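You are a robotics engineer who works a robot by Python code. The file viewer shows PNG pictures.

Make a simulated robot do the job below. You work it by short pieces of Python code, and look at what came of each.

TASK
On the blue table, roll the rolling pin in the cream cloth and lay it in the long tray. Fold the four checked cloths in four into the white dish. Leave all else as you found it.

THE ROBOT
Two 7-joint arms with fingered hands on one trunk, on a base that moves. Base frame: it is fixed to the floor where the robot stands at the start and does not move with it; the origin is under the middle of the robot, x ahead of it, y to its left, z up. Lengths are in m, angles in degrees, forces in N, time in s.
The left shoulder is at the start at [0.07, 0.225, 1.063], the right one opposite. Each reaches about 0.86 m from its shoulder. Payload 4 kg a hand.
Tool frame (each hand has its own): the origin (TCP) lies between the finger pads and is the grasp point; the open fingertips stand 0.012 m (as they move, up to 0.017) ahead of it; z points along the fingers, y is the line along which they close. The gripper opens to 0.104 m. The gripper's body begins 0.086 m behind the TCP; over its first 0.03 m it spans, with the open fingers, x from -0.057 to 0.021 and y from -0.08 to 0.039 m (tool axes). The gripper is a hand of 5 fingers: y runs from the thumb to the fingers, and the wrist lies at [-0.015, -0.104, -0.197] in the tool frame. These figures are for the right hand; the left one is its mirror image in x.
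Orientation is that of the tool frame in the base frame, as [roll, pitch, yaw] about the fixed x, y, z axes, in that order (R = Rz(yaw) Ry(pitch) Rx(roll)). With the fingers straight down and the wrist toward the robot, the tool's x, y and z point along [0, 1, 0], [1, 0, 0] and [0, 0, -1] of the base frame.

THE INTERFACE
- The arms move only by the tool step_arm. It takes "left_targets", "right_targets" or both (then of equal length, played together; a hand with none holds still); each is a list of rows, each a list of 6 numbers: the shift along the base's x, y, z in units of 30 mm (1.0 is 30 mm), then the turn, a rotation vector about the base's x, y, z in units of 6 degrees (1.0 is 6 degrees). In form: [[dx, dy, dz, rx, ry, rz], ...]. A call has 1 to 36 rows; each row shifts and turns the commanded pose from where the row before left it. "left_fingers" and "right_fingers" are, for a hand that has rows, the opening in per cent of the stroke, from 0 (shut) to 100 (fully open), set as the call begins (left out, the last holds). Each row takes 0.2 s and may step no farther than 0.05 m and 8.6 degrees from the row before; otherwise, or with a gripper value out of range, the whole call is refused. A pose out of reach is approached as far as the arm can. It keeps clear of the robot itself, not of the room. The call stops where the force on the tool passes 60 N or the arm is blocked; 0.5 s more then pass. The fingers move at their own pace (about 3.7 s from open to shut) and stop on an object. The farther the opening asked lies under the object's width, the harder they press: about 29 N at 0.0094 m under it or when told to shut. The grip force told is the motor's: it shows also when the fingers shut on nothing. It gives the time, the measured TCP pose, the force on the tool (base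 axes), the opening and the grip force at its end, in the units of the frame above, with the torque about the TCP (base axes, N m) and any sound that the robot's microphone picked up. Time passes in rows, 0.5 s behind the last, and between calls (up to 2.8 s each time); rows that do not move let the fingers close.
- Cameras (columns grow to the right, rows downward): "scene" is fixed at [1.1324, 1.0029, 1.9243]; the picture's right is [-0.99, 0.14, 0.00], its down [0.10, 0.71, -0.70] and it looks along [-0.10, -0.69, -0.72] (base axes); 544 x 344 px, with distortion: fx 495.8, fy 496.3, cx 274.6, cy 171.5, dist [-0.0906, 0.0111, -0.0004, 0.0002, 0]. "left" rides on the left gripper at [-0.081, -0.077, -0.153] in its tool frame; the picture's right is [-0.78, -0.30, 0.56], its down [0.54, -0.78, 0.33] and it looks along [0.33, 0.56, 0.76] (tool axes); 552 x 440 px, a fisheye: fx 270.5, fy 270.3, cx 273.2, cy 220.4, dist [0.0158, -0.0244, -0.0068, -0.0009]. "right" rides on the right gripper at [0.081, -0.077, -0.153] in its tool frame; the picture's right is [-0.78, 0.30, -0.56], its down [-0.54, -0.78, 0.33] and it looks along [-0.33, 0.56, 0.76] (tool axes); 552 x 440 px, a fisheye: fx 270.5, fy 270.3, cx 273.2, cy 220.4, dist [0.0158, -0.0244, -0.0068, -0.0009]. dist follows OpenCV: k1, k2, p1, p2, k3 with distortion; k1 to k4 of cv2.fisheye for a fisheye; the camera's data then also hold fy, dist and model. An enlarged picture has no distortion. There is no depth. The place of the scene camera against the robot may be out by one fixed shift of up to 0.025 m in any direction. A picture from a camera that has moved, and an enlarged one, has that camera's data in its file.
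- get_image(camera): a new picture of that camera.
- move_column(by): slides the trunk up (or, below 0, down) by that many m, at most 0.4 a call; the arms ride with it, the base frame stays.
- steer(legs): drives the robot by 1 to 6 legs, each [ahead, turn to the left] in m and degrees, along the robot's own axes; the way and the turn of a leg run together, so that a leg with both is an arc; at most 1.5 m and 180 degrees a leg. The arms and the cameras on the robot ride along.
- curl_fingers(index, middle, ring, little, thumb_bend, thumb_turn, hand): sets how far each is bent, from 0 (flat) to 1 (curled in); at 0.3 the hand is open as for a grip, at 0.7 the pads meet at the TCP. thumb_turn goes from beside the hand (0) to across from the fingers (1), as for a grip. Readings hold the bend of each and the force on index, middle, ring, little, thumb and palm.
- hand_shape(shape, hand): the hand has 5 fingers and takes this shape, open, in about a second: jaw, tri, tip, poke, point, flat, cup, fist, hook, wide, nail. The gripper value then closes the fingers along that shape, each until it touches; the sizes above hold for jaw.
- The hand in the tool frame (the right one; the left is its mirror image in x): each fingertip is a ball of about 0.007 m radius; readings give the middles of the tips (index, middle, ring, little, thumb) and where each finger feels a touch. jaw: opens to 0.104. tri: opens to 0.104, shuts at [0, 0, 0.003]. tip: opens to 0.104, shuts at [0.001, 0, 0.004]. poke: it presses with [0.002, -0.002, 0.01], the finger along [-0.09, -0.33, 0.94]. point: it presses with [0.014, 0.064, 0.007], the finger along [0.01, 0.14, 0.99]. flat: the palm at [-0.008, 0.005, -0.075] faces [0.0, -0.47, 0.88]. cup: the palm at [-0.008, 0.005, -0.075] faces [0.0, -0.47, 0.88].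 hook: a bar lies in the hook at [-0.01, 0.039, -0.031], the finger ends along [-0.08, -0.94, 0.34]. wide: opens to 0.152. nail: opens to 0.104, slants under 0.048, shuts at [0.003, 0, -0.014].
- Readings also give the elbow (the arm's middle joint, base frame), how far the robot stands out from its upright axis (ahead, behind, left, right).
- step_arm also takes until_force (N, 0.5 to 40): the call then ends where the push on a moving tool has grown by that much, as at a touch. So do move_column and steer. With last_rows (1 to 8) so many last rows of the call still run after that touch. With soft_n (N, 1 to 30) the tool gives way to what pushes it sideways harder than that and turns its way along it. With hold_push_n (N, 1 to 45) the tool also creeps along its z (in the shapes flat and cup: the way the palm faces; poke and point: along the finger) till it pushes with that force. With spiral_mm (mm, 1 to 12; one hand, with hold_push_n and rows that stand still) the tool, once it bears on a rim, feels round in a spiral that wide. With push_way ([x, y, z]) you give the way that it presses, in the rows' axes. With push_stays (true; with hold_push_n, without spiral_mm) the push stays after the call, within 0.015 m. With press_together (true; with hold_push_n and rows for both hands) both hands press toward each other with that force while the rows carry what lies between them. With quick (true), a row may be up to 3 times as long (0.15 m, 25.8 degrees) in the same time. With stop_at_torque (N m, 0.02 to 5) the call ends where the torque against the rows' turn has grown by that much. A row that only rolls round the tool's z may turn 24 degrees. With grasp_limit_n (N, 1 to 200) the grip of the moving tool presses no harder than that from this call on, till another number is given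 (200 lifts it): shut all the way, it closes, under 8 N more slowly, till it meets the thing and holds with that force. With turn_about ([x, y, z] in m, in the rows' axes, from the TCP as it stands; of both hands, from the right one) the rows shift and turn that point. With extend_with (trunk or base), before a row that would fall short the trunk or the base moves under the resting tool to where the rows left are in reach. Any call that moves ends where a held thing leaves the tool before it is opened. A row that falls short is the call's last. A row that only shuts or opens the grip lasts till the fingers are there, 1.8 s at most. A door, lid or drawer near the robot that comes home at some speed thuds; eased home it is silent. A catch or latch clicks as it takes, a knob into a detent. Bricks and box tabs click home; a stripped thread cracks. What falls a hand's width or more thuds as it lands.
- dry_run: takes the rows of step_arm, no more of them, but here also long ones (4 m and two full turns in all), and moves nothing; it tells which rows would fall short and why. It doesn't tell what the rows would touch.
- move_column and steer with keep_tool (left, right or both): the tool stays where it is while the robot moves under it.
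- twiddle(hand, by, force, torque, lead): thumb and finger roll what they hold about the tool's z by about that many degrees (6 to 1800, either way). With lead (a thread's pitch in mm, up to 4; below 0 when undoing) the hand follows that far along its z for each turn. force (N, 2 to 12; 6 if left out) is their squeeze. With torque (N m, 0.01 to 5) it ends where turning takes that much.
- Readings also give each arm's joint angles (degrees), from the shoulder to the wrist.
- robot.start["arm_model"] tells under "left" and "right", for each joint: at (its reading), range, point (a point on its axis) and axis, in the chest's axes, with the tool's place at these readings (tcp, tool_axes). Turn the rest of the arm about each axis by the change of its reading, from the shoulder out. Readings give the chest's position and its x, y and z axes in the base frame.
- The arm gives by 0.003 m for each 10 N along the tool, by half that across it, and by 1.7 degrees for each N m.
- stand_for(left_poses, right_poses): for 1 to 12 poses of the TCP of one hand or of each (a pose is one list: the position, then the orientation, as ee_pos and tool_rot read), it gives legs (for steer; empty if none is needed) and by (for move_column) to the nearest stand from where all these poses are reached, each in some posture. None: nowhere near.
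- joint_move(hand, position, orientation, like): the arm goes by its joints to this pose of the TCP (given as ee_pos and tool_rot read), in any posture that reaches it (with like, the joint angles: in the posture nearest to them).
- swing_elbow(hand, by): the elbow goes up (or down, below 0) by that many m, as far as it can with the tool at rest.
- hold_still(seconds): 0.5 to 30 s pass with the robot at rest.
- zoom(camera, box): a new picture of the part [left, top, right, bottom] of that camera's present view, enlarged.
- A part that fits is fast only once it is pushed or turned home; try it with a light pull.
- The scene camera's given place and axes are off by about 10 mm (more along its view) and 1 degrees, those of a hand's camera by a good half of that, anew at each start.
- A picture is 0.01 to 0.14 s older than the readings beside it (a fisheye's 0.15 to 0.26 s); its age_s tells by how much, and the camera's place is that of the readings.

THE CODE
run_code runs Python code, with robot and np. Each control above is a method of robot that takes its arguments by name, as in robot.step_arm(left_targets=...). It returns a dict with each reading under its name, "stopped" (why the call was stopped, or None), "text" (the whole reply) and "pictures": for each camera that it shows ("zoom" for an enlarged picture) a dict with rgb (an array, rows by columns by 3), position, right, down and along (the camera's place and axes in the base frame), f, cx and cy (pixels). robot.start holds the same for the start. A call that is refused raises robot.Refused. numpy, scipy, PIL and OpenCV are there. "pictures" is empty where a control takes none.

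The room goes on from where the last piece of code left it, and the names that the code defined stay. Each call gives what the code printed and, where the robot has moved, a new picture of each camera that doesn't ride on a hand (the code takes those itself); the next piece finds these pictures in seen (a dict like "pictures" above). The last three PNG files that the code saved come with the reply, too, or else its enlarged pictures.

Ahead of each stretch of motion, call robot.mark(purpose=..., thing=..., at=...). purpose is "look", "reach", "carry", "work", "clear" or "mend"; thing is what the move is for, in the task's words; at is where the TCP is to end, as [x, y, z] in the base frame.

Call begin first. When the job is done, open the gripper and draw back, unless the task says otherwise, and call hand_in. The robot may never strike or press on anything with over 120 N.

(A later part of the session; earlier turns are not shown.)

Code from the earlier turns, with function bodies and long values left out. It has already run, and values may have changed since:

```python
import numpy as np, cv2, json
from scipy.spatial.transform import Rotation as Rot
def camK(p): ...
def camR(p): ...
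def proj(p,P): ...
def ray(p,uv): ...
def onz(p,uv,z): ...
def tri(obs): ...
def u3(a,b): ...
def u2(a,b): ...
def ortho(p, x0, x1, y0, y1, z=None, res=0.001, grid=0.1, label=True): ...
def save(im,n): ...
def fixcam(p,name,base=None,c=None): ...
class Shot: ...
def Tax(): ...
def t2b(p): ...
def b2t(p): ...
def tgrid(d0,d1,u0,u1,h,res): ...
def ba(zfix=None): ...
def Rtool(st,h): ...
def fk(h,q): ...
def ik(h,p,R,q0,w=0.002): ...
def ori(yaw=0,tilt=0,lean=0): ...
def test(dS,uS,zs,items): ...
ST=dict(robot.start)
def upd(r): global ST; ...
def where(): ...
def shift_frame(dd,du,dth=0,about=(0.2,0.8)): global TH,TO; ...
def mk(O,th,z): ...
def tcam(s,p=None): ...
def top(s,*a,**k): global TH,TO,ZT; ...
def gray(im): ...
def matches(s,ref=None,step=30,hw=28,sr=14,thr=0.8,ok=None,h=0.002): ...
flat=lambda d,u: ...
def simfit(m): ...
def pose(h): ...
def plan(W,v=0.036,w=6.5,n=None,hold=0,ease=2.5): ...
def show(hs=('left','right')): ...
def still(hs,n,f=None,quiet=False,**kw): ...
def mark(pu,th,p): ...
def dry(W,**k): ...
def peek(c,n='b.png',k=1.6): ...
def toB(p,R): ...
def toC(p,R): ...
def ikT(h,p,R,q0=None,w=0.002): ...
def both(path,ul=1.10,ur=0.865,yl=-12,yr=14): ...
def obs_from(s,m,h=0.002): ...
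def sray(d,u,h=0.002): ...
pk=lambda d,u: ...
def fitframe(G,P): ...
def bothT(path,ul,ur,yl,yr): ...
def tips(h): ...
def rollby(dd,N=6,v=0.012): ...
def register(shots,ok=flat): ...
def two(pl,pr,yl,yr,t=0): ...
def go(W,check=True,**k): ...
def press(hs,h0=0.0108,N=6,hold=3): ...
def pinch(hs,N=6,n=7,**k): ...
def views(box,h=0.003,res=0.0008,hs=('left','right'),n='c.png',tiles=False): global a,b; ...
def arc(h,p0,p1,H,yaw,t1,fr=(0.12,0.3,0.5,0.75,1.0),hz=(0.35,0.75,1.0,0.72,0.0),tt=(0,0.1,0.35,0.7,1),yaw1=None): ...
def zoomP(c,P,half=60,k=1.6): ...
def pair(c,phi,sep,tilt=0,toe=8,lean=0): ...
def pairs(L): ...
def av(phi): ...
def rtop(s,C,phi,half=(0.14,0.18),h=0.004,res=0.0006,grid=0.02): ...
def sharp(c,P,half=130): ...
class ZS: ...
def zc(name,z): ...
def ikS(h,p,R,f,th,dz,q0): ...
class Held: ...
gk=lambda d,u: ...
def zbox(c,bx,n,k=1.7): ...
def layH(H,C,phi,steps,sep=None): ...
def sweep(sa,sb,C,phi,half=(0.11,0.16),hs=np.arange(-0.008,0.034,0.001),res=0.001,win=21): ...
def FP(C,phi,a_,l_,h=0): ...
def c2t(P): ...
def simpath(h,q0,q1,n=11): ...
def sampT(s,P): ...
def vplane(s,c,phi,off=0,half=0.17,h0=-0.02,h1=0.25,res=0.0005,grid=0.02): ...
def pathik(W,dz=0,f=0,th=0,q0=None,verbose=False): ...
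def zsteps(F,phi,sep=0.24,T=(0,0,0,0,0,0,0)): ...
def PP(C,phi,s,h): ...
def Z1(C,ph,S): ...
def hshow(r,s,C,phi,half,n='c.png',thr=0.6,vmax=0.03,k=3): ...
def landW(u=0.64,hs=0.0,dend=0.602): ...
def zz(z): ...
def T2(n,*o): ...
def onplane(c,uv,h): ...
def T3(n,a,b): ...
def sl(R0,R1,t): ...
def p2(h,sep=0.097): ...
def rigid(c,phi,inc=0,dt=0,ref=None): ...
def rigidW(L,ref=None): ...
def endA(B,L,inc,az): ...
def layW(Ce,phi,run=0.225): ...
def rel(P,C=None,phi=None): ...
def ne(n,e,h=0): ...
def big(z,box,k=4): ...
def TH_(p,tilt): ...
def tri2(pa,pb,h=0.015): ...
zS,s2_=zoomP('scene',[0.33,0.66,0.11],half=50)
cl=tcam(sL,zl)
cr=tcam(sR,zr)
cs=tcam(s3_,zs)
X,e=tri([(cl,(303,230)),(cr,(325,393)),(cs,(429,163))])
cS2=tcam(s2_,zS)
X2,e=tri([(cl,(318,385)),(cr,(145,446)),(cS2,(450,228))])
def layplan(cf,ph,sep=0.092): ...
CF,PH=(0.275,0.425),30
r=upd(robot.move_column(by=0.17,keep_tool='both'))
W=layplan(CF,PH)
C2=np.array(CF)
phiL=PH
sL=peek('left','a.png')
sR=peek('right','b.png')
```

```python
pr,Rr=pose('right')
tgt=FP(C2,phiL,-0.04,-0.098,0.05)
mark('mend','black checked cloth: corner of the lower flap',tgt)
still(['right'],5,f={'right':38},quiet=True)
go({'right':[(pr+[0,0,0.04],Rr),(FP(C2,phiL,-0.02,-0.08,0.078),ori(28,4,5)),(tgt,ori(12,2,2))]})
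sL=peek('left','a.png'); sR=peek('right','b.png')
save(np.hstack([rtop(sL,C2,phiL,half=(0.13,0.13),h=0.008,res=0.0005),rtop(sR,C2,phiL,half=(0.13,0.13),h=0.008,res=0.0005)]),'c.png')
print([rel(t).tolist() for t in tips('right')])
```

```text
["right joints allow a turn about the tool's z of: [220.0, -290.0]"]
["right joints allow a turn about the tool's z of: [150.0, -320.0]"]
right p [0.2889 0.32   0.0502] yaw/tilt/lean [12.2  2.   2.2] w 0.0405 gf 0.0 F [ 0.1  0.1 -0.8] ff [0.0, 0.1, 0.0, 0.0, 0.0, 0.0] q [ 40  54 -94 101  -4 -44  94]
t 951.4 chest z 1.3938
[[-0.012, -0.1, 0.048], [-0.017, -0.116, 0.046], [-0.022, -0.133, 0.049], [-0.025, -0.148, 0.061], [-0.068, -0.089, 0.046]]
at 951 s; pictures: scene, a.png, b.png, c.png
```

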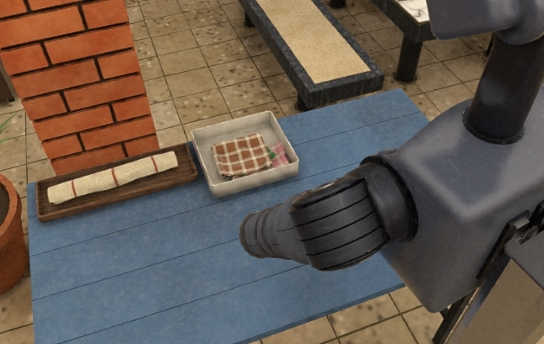

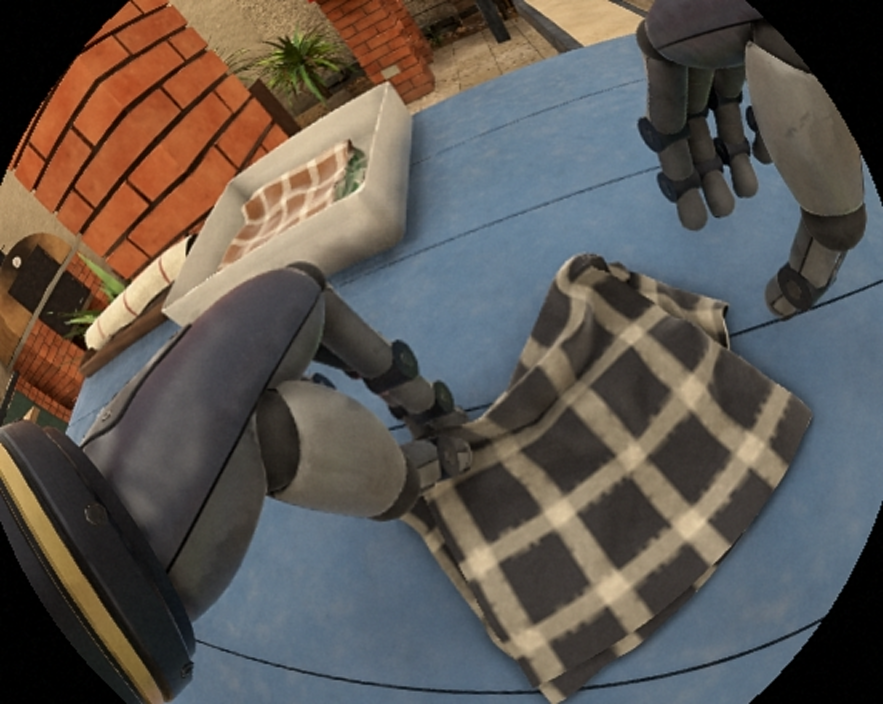

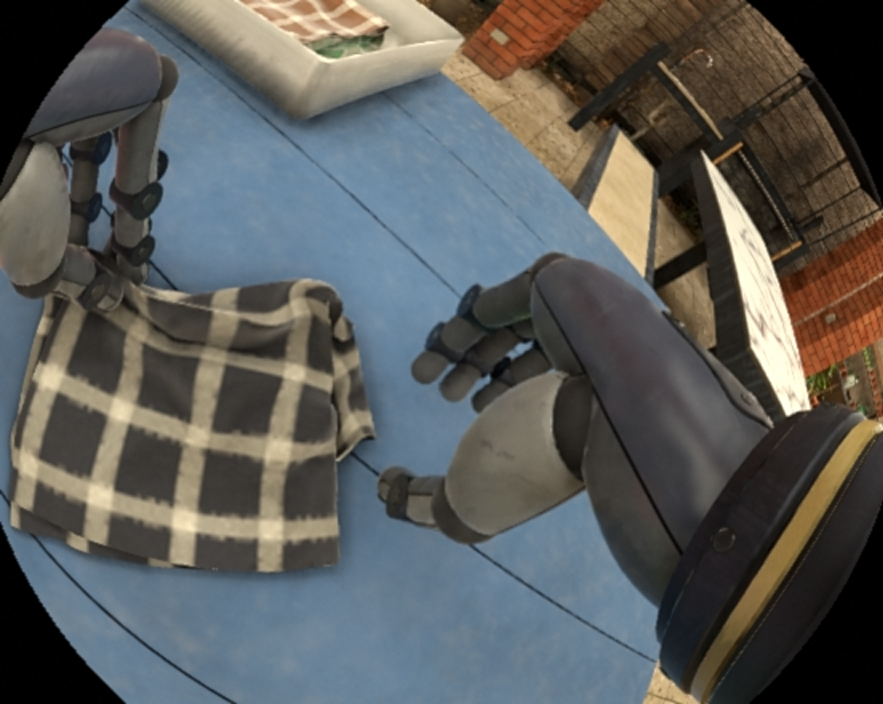

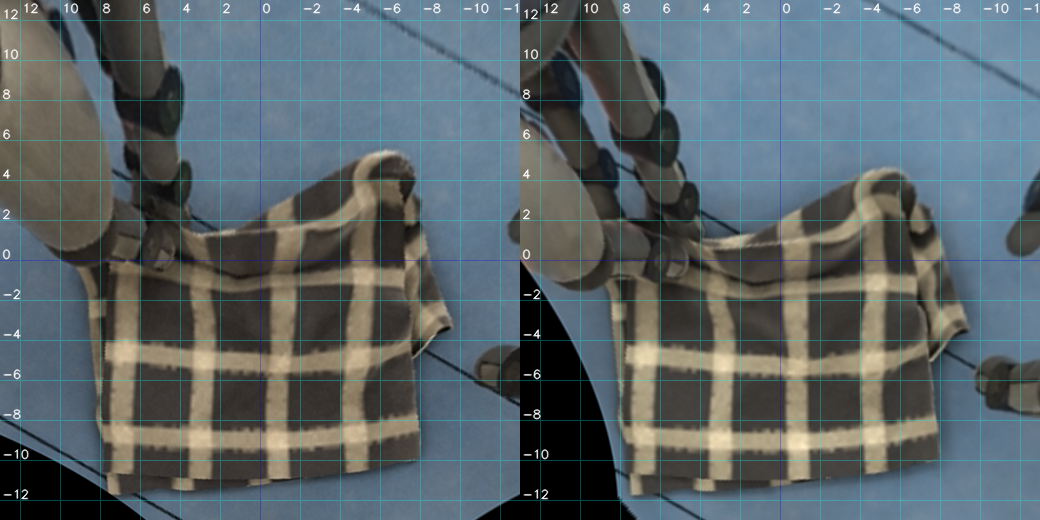

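```python
def camp(h,p,R): return np.array(p)+R@np.array([0.081 if h=='right' else -0.081,-0.077,-0.153])
cL=camp('left',*pose('left')); print('left cam',rel(cL),'right now',rel(camp('right',*pose('right'))))
for ry,ln in [(0,0),(10,0),(20,0),(25,1),(30,2)]:
    p=FP(C2,phiL,-0.035,-0.091,0.012); R=ori(phiL+ry,1.5,ln); cR_=camp('right',p,R)
    T=[rel(p+R@np.array(t)).tolist() for t in [(0.006,0.024,0.004),(-0.011,0.024,0.004),(0,-0.025,0.003)]]
    print(ry,ln,rel(cR_),round(np.linalg.norm(cR_-cL),3),T,pathik({'right':[(p,R)]}))
zr,s_=zoomP('right',FP(C2,phiL,-0.02,-0.08,0.01),half=55); save(zr['rgb'],'a.png')
zl,s_=zoomP('left',FP(C2,phiL,-0.02,-0.08,0.01),half=55); save(zl['rgb'],'b.png')
```

```text
left cam [-0.11   0.017  0.189] right now [-0.096 -0.001  0.203]
0 0 [-0.116 -0.01   0.163] 0.038 [[-0.011, -0.085, 0.009], [-0.011, -0.102, 0.009], [-0.06, -0.091, 0.008]] {'right': (np.float64(53.0), 0.0)}
10 0 [-0.129 -0.025  0.163] 0.053 [[-0.012, -0.081, 0.009], [-0.009, -0.098, 0.009], [-0.06, -0.095, 0.008]] {'right': (np.float64(55.0), 0.0)}
20 0 [-0.139 -0.043  0.163] 0.071 [[-0.014, -0.077, 0.009], [-0.009, -0.093, 0.009], [-0.058, -0.1, 0.008]] {'right': (np.float64(58.0), 0.0)}
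25 1 [-0.142 -0.054  0.164] 0.082 [[-0.016, -0.075, 0.009], [-0.009, -0.091, 0.008], [-0.058, -0.101, 0.008]] {'right': (np.float64(60.0), 0.0)}
30 2 [-0.143 -0.066  0.166] 0.092 [[-0.017, -0.074, 0.009], [-0.009, -0.088, 0.008], [-0.057, -0.103, 0.008]] {'right': (np.float64(31.0), 0.0)}
at 951 s; pictures: a.png, b.png
```

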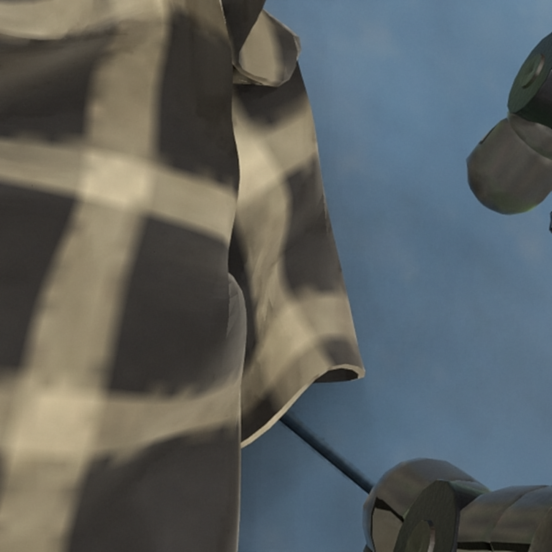

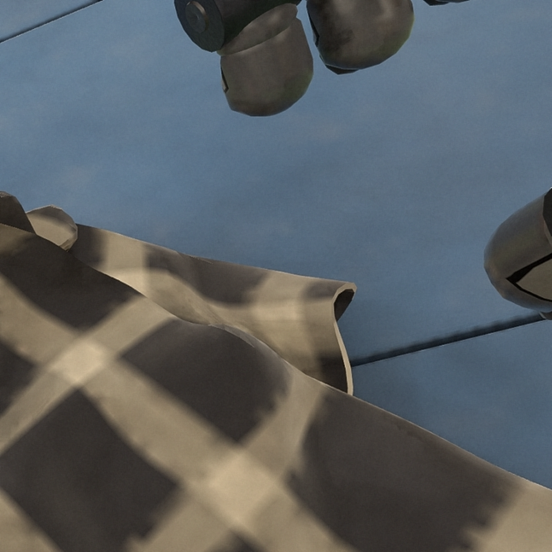

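```python
p=FP(C2,phiL,-0.034,-0.0875,0.013); R_=ori(phiL+10,1.5,0)
mark('mend','black checked cloth: corner of the lower flap',p)
go({'right':[(FP(C2,phiL,-0.037,-0.097,0.042),ori(phiL-2,2,4)),(FP(C2,phiL,-0.035,-0.092,0.028),ori(phiL+10,1.5,1)),(p,R_)]},f={'right':33},v=0.018,quiet=True)
press(['right'],0.0112,4,hold=2)
print([rel(t).tolist() for t in tips('right')])
zl,s_=zoomP('left',FP(C2,phiL,-0.02,-0.08,0.01),half=65); save(zl['rgb'],'a.png')
pinch(['right'],4,8)
zl,s_=zoomP('left',FP(C2,phiL,-0.02,-0.08,0.01),half=65); save(zl['rgb'],'b.png')
sR=peek('right','c.png')
```

```text
["right joints allow a turn about the tool's z of: [210.0, -300.0]"]
["right joints allow a turn about the tool's z of: [210.0, -300.0]"]
right p [0.2898 0.3322 0.0113] yaw/tilt/lean [39.8  1.7 -0.3] w 0.0336 gf 0.2 F [-0.9 -0.4  3.3] ff [0.0, 0.1, 0.0, 0.0, 3.5, 0.1] q [  45   50 -103   89   -6  -20   78]
t 954.5 chest z 1.3947
[[-0.01, -0.078, 0.008], [-0.008, -0.094, 0.008], [-0.004, -0.111, 0.012], [0.0, -0.126, 0.024], [-0.059, -0.092, 0.007]]
["right joints allow a turn about the tool's z of: [210.0, -300.0]"]
right p [0.2888 0.3324 0.0111] yaw/tilt/lean [39.8  1.8 -0.3] w 0.0 gf 28.8 F [ 0.3 -1.6  3.7] ff [0.1, 0.8, 0.0, 0.0, 0.0, 0.0] q [  44   50 -102   89   -6  -20   78]
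t 957.8 chest z 1.3947
right [[0.0075, 0.0016, 0.0037], [-0.0121, -0.0006, 0.004], [-0.0276, -0.0003, 0.0002], [-0.0014, -0.006, 0.0026]]
at 958 s; pictures: scene, a.png, b.png, c.png
```

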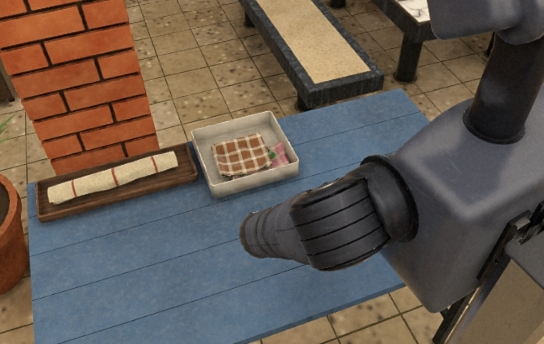

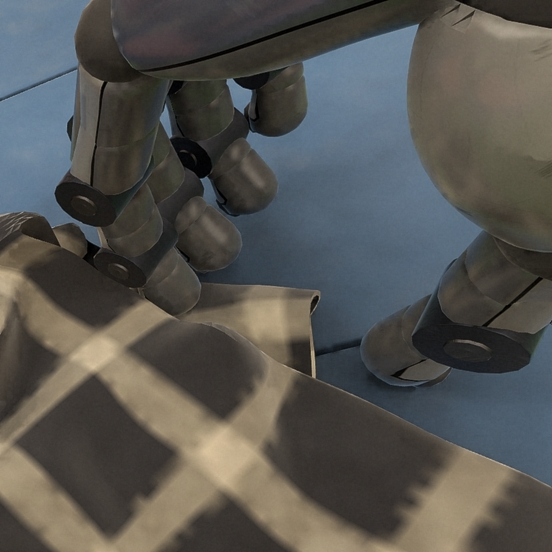

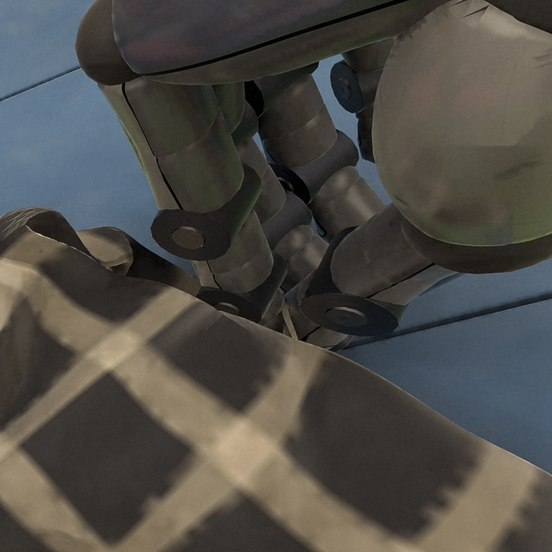

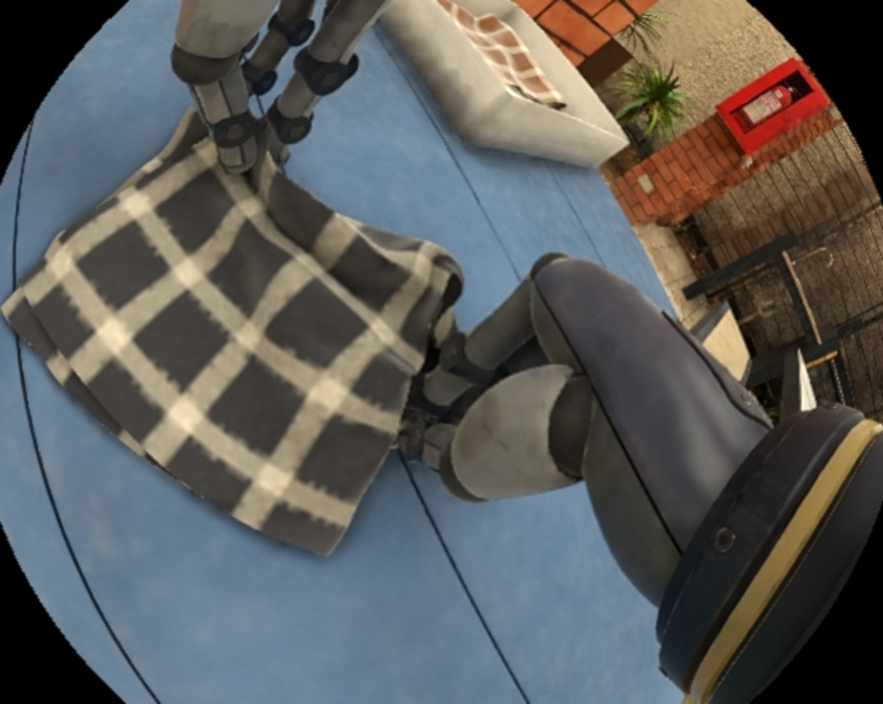

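```python
R_=ori(phiL+10,1.5,0)
mark('mend','black checked cloth: draw the lower flap into register',FP(C2,phiL,-0.075,-0.092,0.016))
go({'right':[(FP(C2,phiL,-0.038,-0.091,0.0165),R_),(FP(C2,phiL,-0.055,-0.093,0.0165),R_),(FP(C2,phiL,-0.078,-0.092,0.0165),R_)]},v=0.009)
print(np.array(ST['right_fingertips'])[[0,1,2,4]].round(4).tolist())
sL=peek('left','a.png'); sR=peek('right','b.png')
save(np.hstack([rtop(sL,C2,phiL,half=(0.13,0.13),h=0.008,res=0.0005),rtop(sR,C2,phiL,half=(0.13,0.13),h=0.008,res=0.0005)]),'c.png')
```

```text
["right joints allow a turn about the tool's z of: [210.0, -290.0]"]
right p [0.2537 0.3067 0.0149] yaw/tilt/lean [39.8  1.5  0.2] w 0.0 gf 28.9 F [ 0.8 -1.  -0.3] ff [0.0, 0.1, 0.0, 0.1, 0.1, 0.0] q [ 39  56 -98  94 -11 -20  80]
t 959.7 chest z 1.3947
[[0.0075, 0.0016, 0.0037], [-0.0121, -0.0006, 0.004], [-0.0276, -0.0003, 0.0002], [-0.0014, -0.006, 0.0026]]
at 960 s; pictures: scene, a.png, b.png, c.png
```

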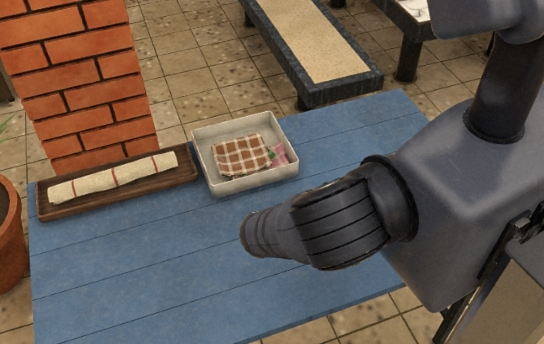

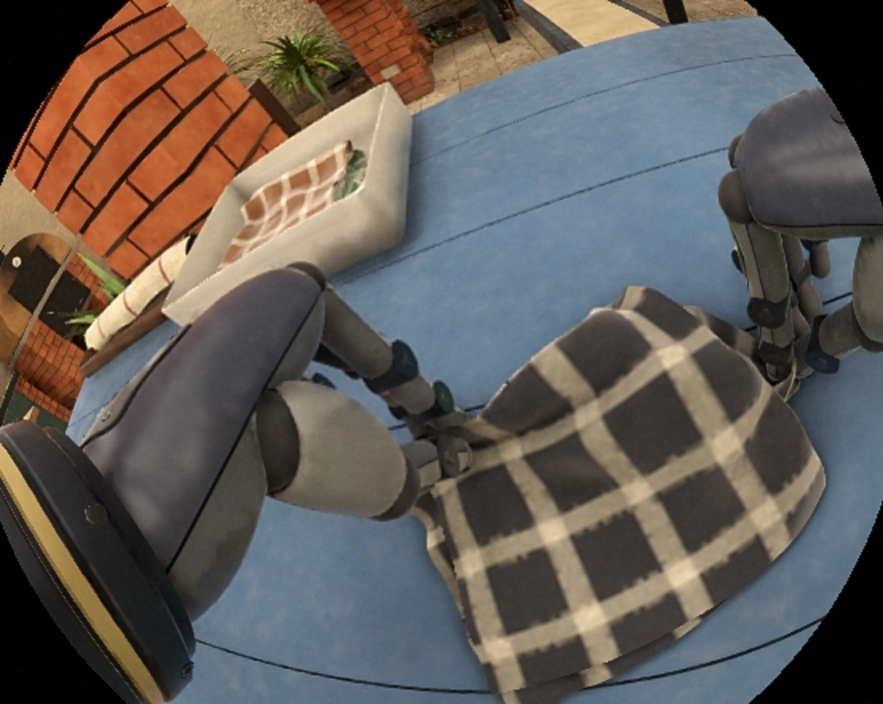

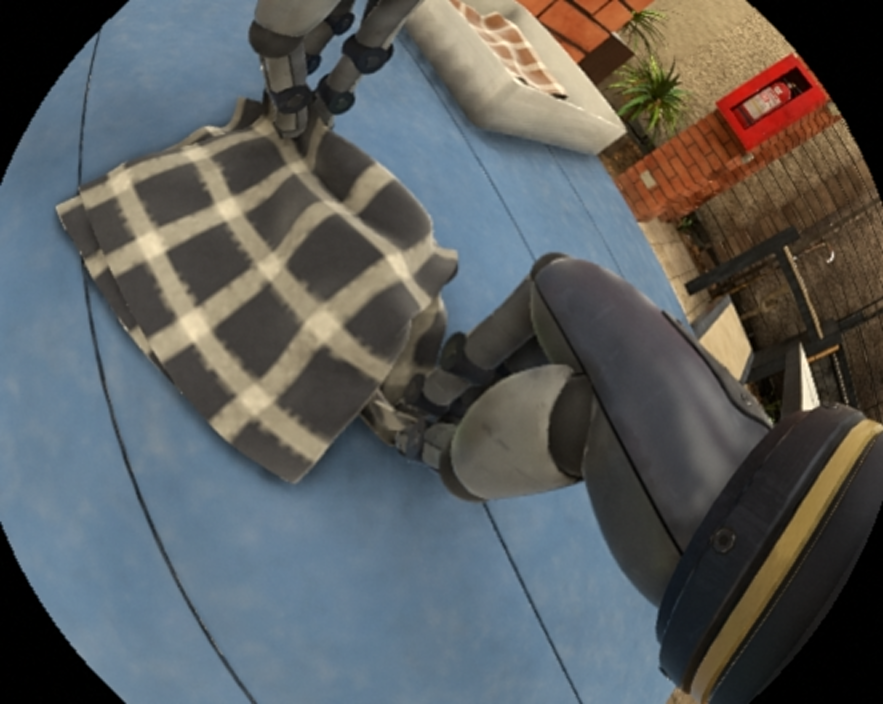

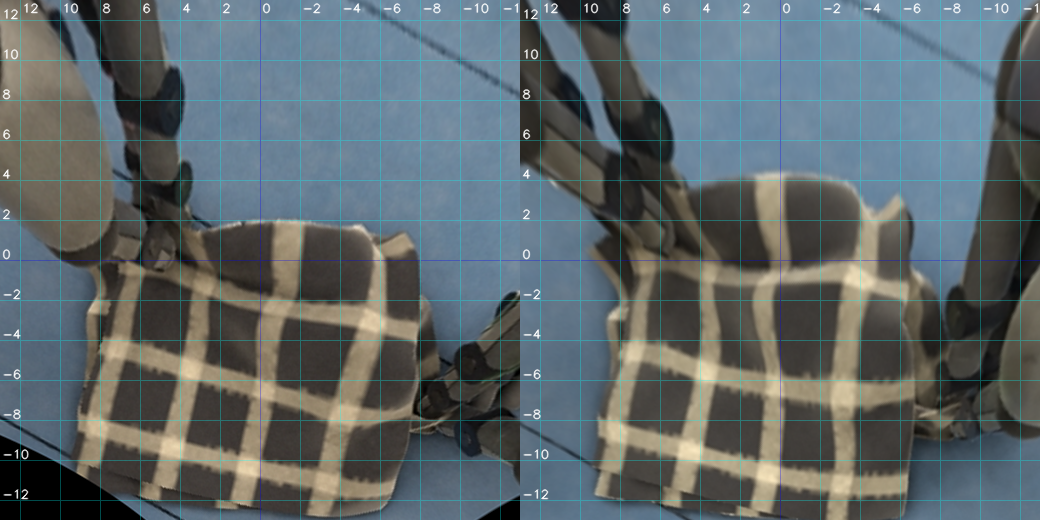

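```python
zr,s_=zoomP('right',FP(C2,phiL,-0.01,-0.045,0.03),half=60); save(zr['rgb'],'a.png')
zl,s1_=zoomP('left',FP(C2,phiL,-0.01,-0.045,0.03),half=75); save(zl['rgb'],'b.png')
cl=tcam(s1_,zl); cr=tcam(s_,zr); print(rel(cl['position']),rel(cr['position']))
hm,sc=sweep(sL,sR,C2,phiL,half=(0.10,0.10),hs=np.arange(-0.004,0.055,0.001),win=13)
for i in range(60,190,10): print('%5.1f'%(10-i*0.1),' '.join(('%3d'%round(hm[i,j]*1000) if sc[i,j]>0.7 else '  .') for j in range(60,190,10)))
print('l    ',' '.join('%3d'%round(10-j*0.1) for j in range(60,190,10)))
```

```text
[-0.104  0.018  0.186] [-0.168 -0.033  0.165]
  4.0   .  28  36  18  32   .   .   .   .  -4   .   .  -2
  3.0   .  39  41  26  38   .   .   .   .   .   .   .   7
  2.0   .   .  48  33  54   .   .   .  27   .   .   .  12
  1.0   .   .  40  42  41  44   .   8  38   .   .  35  17
  0.0  46  49  52  52   .  46  46  19  54  54  49   .  22
 -1.0  48   .  24  22   .   .  45  32   .   .   .   .  28
 -2.0   .  22  22  45  50  52  46  42   .   .  43  44  31
 -3.0  21  23  23  53  52  51  51  50  48  45  47  47   .
 -4.0  16  17  21   .   .  38  41  44  49  49  49  50   .
 -5.0   7  14   5  37  40  40  41  45  46  42   .  54   .
 -6.0  10   8   5   9  40  40  44  48  49   .   .  53  43
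 -7.0  11  10   4  11  15  14  49  43  48  36   .   .  49
 -8.0  10  11  10  14  15  15  16  33  31  33  29   .   .
l       4   3   2   1   0  -1  -2  -3  -4  -5  -6  -7  -8
at 960 s; pictures: a.png, b.png
```

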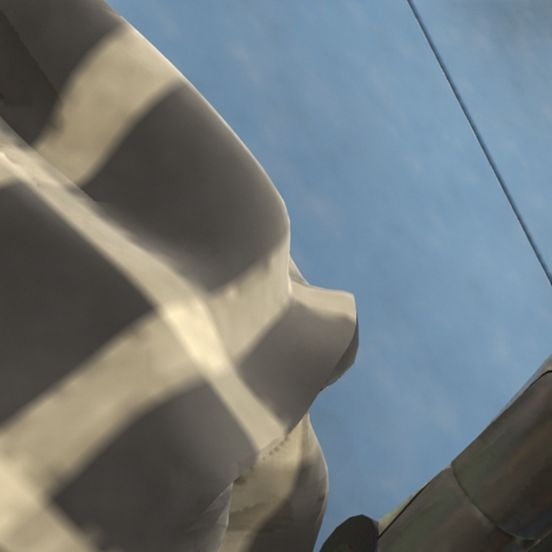

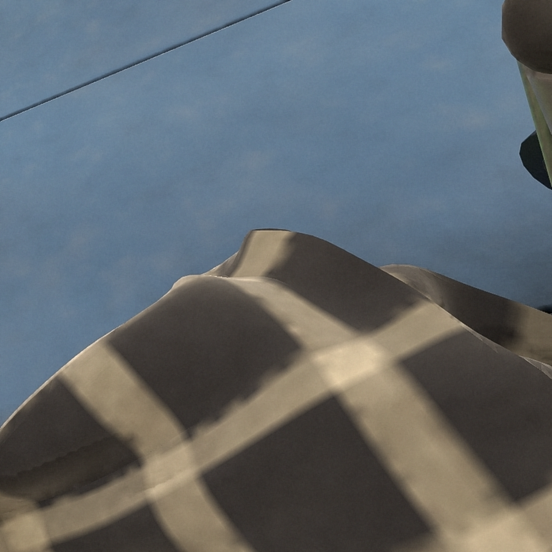

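```python
pr,Rr=pose('right'); pl,Rl=pose('left')
tgt=FP(C2,phiL,-0.015,-0.05,0.075)
mark('mend','black checked cloth: midline crest',tgt)
still(['right'],4,f={'right':24},quiet=True)
Rl2=Rot.from_euler('z',-10,degrees=True).as_matrix()@Rl
W={'right':[(FP(C2,phiL,-0.078,-0.102,0.04),Rr),(FP(C2,phiL,-0.055,-0.088,0.08),ori(phiL+11,1.5,5)),(tgt,ori(phiL+12,2,8))],'left':[(pl,Rl),(pl,sl(Rl,Rl2,0.5)),(pl,Rl2)]}
for (p,R),(q,Q) in zip(W['right'],W['left']): print(np.linalg.norm(camp('right',p,R)-camp('left',q,Q)).round(3))
go(W,f={'right':45},v=0.028)
sL=peek('left','a.png'); sR=peek('right','b.png')
save(np.hstack([rtop(sL,C2,phiL,half=(0.14,0.13),h=0.008,res=0.0005),rtop(sR,C2,phiL,half=(0.14,0.13),h=0.008,res=0.0005)]),'c.png')
print([rel(t).tolist() for t in tips('right')])
```

```text
["right joints allow a turn about the tool's z of: [210.0, -290.0]"]
0.081
0.088
0.066
["left joints allow a turn about the tool's z of: [170.0, -50.0]", "right joints allow a turn about the tool's z of: [170.0, -300.0]"]
right p [0.2866 0.3741 0.0749] yaw/tilt/lean [41.9  1.8  7.8] w 0.0446 gf 0.1 F [ 0.4 -0.9  0.9] ff [0.1, 0.1, 0.0, 0.0, 0.0, 0.1] q [  59   51 -112   98   11  -17   74]
left p [0.2519 0.465  0.0375] yaw/tilt/lean [ 4.9  7.8 -8.4] w 0.0 gf 28.8 F [-0.7 -0.4 -1.1] ff [0.0, 0.1, 0.1, 0.0, 0.1, 0.0] q [  40    8 -102   81   -9  -65  107]
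t 963.2 chest z 1.3946
[[0.013, -0.038, 0.073], [0.017, -0.054, 0.071], [0.021, -0.071, 0.072], [0.026, -0.086, 0.082], [-0.046, -0.056, 0.071]]
at 963 s; pictures: scene, a.png, b.png, c.png
```

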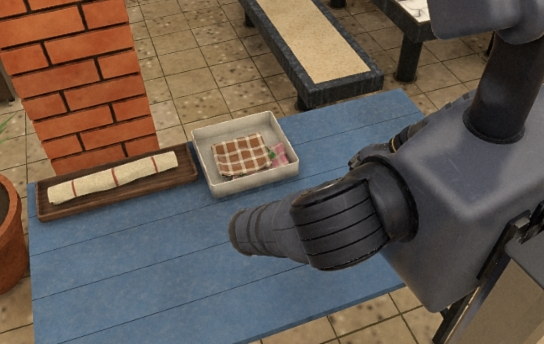

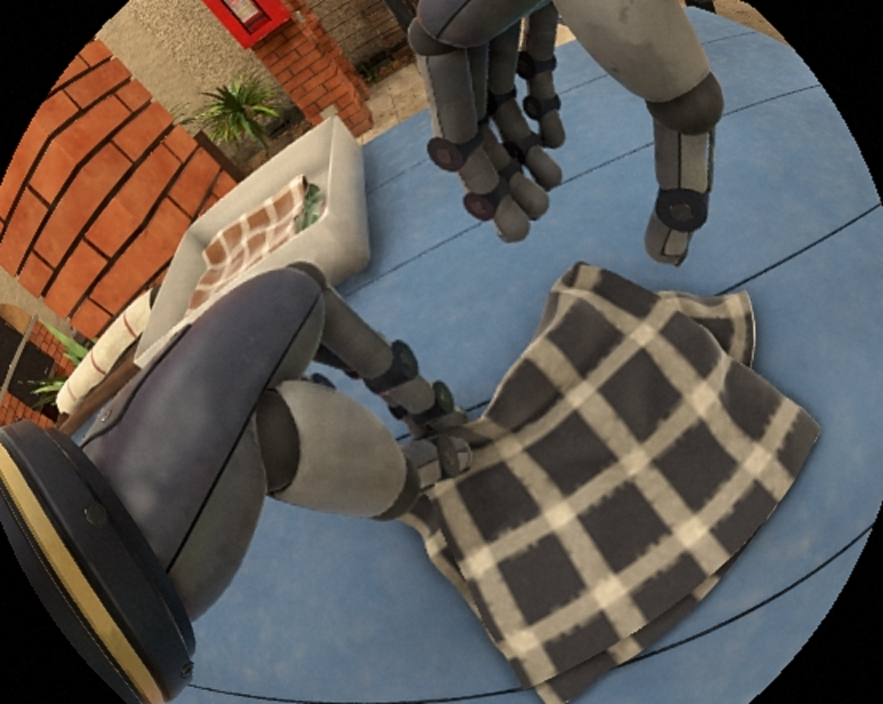

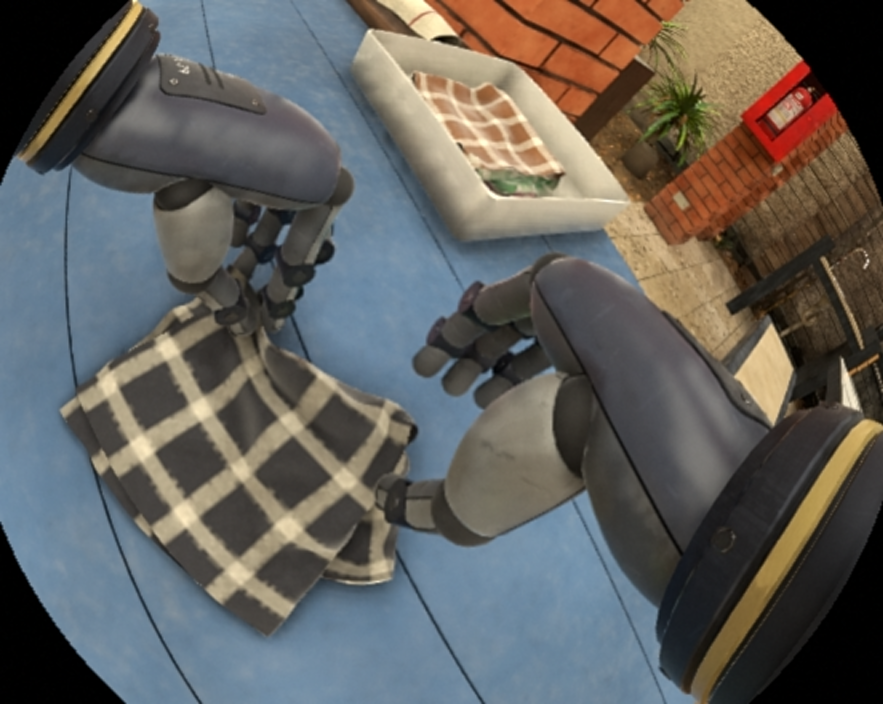

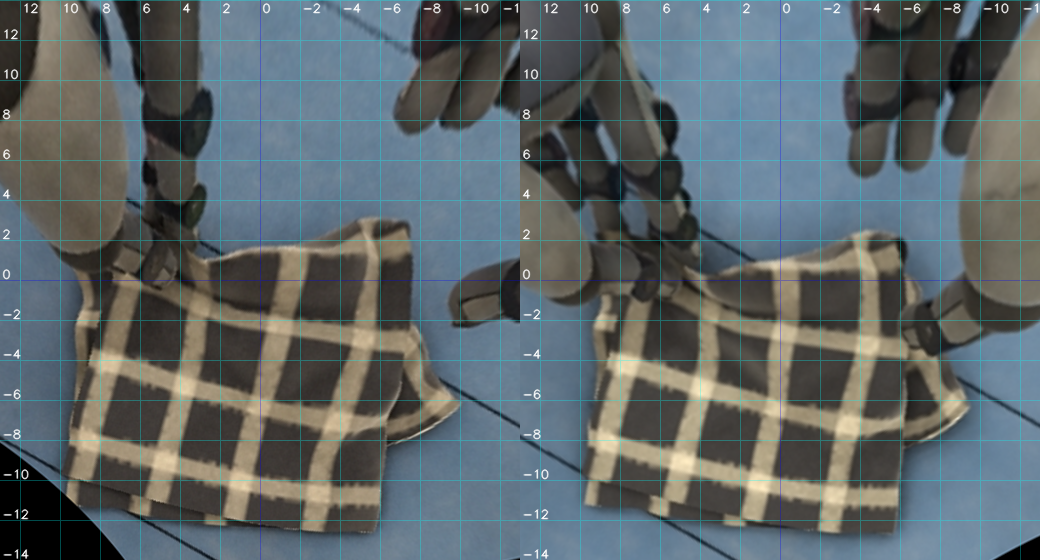

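```python
P0=FP(C2,phiL,-0.045,-0.063,0.015); R0=ori(phiL+40,4.5,-2)
mark('mend','black checked cloth: spread the flaps into register',P0)
W={'right':[(FP(C2,phiL,-0.04,-0.063,0.066),ori(phiL+34,4.5,1)),(FP(C2,phiL,-0.044,-0.063,0.045),R0),(P0+[0,0,0.003],R0)]}
print(pathik(W))
go(W,f={'right':28},v=0.016,quiet=True)
press(['right'],0.0142,5,hold=3)
print([rel(t).tolist() for t in tips('right')],[k for k in ST if 'torque' in k], np.round(np.array(ST['right_contact_torque'])@Tax(),3) if 'right_contact_torque' in ST else '')
zl,s_=zoomP('left',FP(C2,phiL,-0.04,-0.06,0.01),half=95); save(zl['rgb'],'a.png')
sR=peek('right','b.png')
```

```text
{'right': (np.float64(49.0), 0.0)}
["right joints allow a turn about the tool's z of: [240.0, -260.0]"]
["right joints allow a turn about the tool's z of: [240.0, -260.0]"]
right p [0.2678 0.3481 0.0136] yaw/tilt/lean [70.3  4.7 -2.1] w 0.0314 gf 7.1 F [ 0.4 -1.5  3.3] ff [0.0, 0.1, 0.0, 0.0, 0.0, 0.0] q [  52   49 -112   84   -2    3   55]
t 967.2 chest z 1.3945
[[-0.031, -0.045, 0.011], [-0.021, -0.057, 0.012], [-0.01, -0.07, 0.016], [-0.001, -0.083, 0.03], [-0.061, -0.077, 0.009]] []
at 967 s; pictures: scene, a.png, b.png
```

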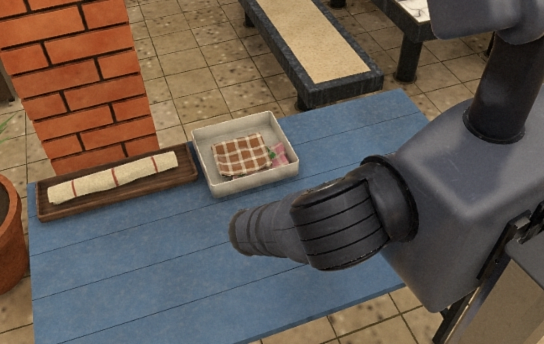

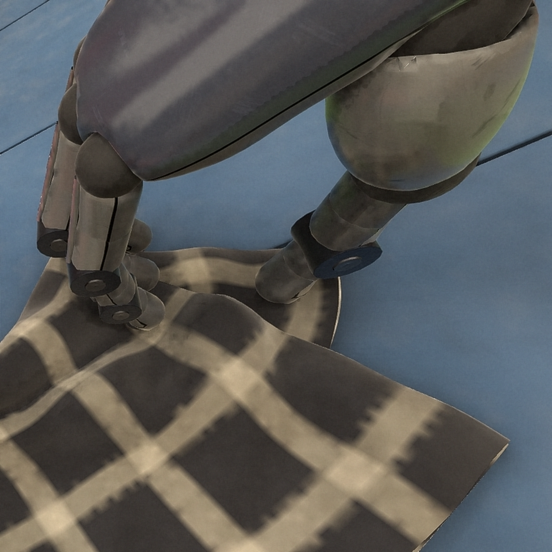

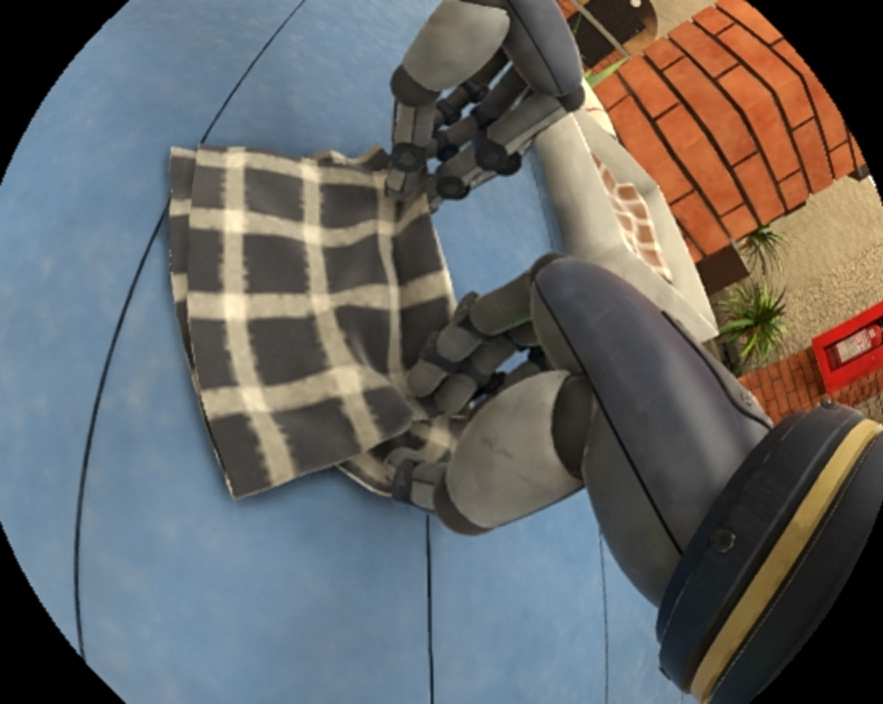

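```python
def spread(f,ry,tilt,da=0,dl=0,n=4):
    p,R=pose('right'); q=p+da*av(phiL)+dl*av(phiL+90)
    go({'right':[(q,ori(phiL+ry,tilt,-2))]},f={'right':f},n=n,ease=0.5,hold_push_n=5,check=False)
    print([rel(t).tolist() for t in tips('right')])
spread(48,24,3.4,0.002,0)
zl,s_=zoomP('left',FP(C2,phiL,-0.04,-0.06,0.01),half=110); save(zl['rgb'],'a.png')
sL=Shot('left'); sR=peek('right','b.png')
save(np.hstack([rtop(sL,C2,phiL,half=(0.14,0.13),h=0.006,res=0.0005),rtop(sR,C2,phiL,half=(0.14,0.13),h=0.006,res=0.0005)]),'c.png')
```

```text
["right joints allow a turn about the tool's z of: [220.0, -280.0]"]
right p [0.2702 0.3493 0.0138] yaw/tilt/lean [54.1  3.4 -2. ] w 0.0519 gf 0.0 F [ 0.4 -0.2  2.2] ff [0.0, 0.1, 0.0, 0.0, 0.0, 0.0] q [ 42  50 -99  89   0 -12  59]
t 968.8 chest z 1.3946
[[-0.015, -0.045, 0.011], [-0.009, -0.059, 0.012], [-0.002, -0.076, 0.016], [0.005, -0.087, 0.029], [-0.074, -0.079, 0.009]]
at 969 s; pictures: scene, a.png, b.png, c.png
```

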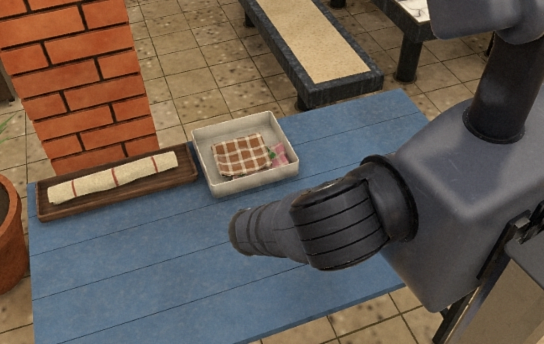

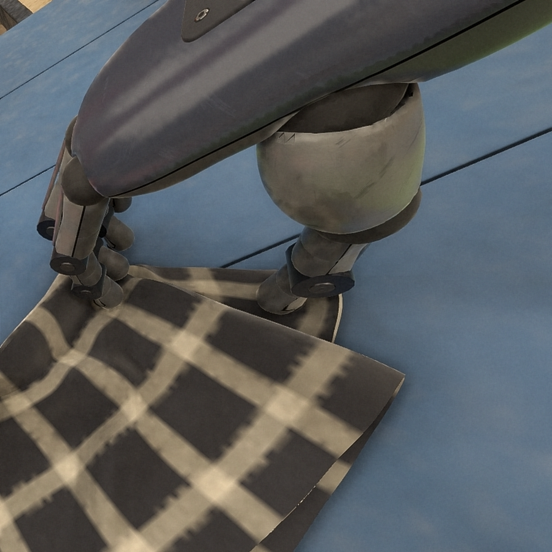

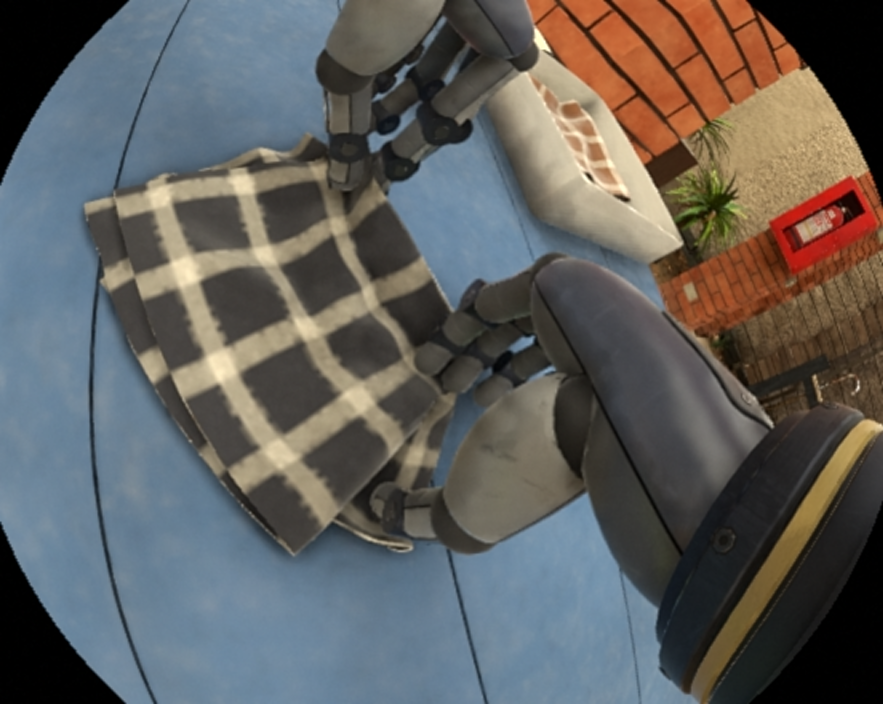

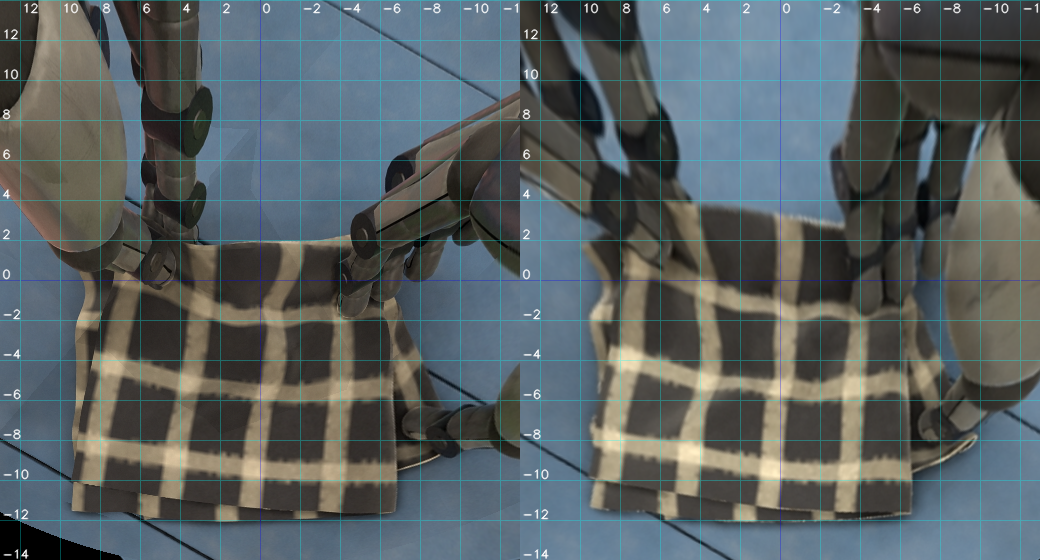

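```python
spread(74,14.5,2.6,0.001,-0.003,n=5)
zl,s_=zoomP('left',FP(C2,phiL,-0.04,-0.06,0.01),half=110); save(zl['rgb'],'a.png')
sL=Shot('left'); sR=peek('right','b.png')
save(np.hstack([rtop(sL,C2,phiL,half=(0.14,0.13),h=0.006,res=0.0005),rtop(sR,C2,phiL,half=(0.14,0.13),h=0.006,res=0.0005)]),'c.png')
```

```text
["right joints allow a turn about the tool's z of: [210.0, -290.0]"]
right p [0.2721 0.347  0.0121] yaw/tilt/lean [44.4  2.5 -1.8] w 0.0386 gf 3.0 F [-1.1  0.3  1.8] ff [0.0, 0.0, 0.0, 0.0, 0.0, 0.0] q [ 36  50 -92  91  -2 -21  63]
t 970.3 chest z 1.3945
[[-0.017, -0.053, 0.009], [-0.013, -0.071, 0.01], [-0.011, -0.087, 0.014], [-0.006, -0.102, 0.026], [-0.06, -0.07, 0.009]]
at 970 s; pictures: scene, a.png, b.png, c.png
```

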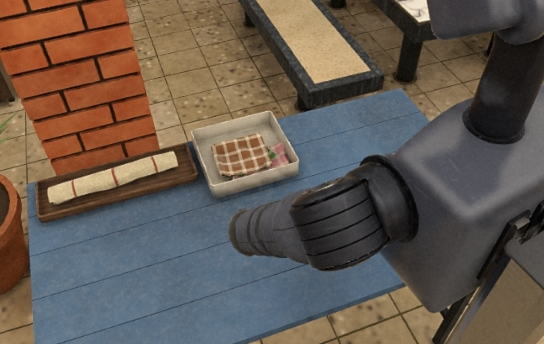

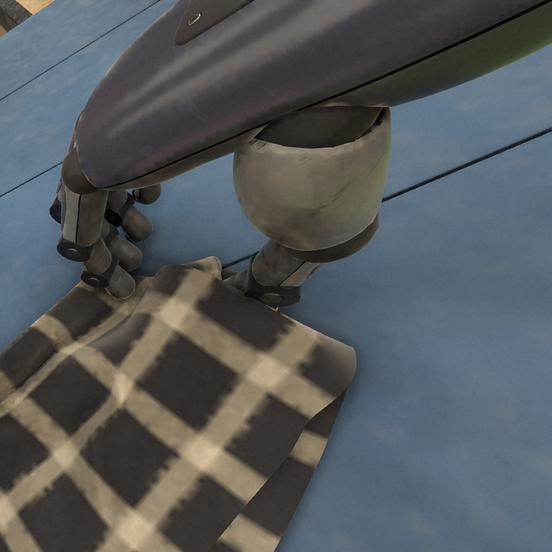

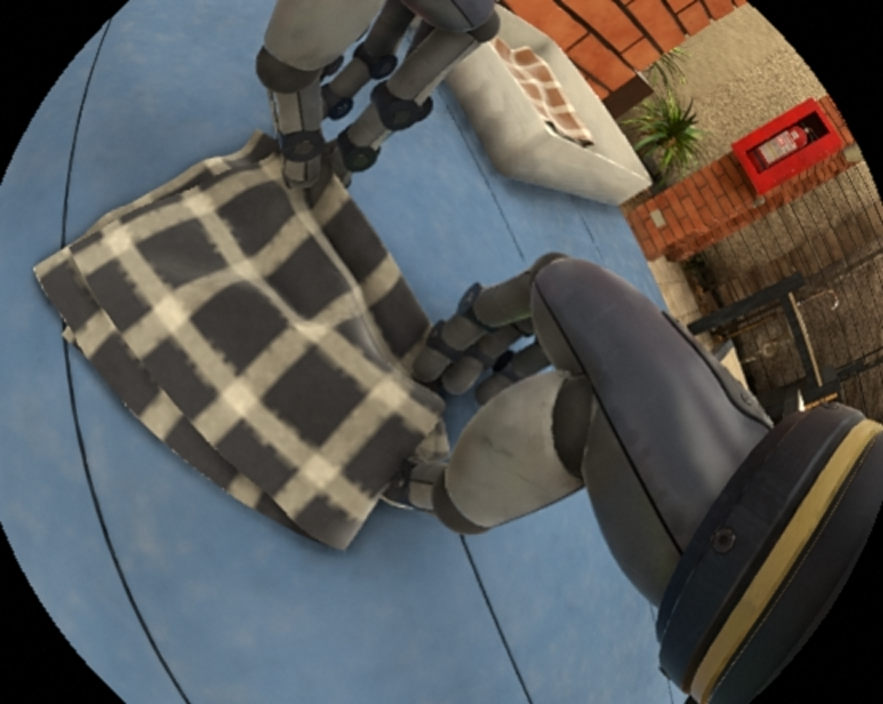

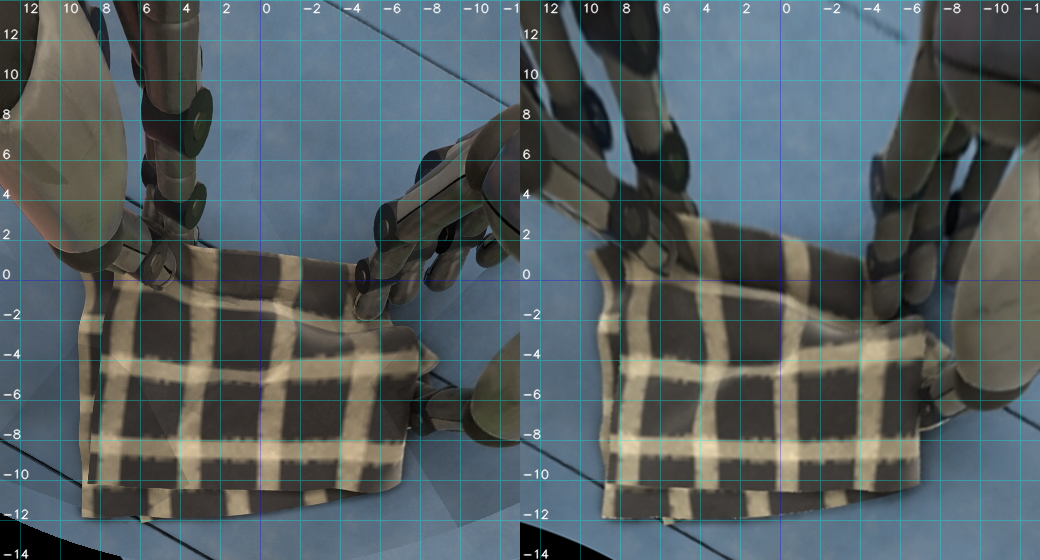

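```python
r=upd(robot.hold_still(seconds=0.6)); print(r['text'][-1800:] if False else '\n'.join(l for l in r['text'].split('\n') if l.startswith('right')))
print([rel(t).tolist() for t in tips('right')])
zl,s_=zoomP('left',FP(C2,phiL,-0.04,-0.06,0.01),half=110); save(zl['rgb'],'a.png')
zr,s_=zoomP('right',FP(C2,phiL,-0.05,-0.06,0.01),half=90); save(zr['rgb'],'b.png')
```

```text
right_ee_pos: [0.6639, 0.1821, 0.8135]
right_tool_rot: [177.5, 1.8, 54.8]
right_contact_force: [-0.1, -0.5, 1.7]
right_mean force: [-0.1, -0.23, 1.64]
right_moment: [0.04, -0.19, -0.02]
right_gripper_width: 0.035
right_grip_force: 1.3
right_shape: jaw
right_bend: [0.56, 0.57, 0.61, 0.6, 0.58, 1.0]
right_finger forces: [0.0, 0.0, 0.0, 0.0, 0.0, 0.1]
right_fingertips: [[0.007, 0.0246, 0.004], [-0.0111, 0.0249, 0.0035], [-0.0267, 0.0203, -0.0004], [-0.0438, 0.0221, -0.0118], [0.0004, -0.0212, 0.0016]]
right_joint angles: [36.5, 50.2, -92.3, 91.3, -1.5, -20.8, 63.4]
right_elbow: [0.343, 0.305, 1.212]
[[-0.019, -0.053, 0.009], [-0.014, -0.07, 0.01], [-0.015, -0.086, 0.015], [-0.009, -0.102, 0.027], [-0.062, -0.07, 0.01]]
at 971 s; pictures: scene, a.png, b.png
```

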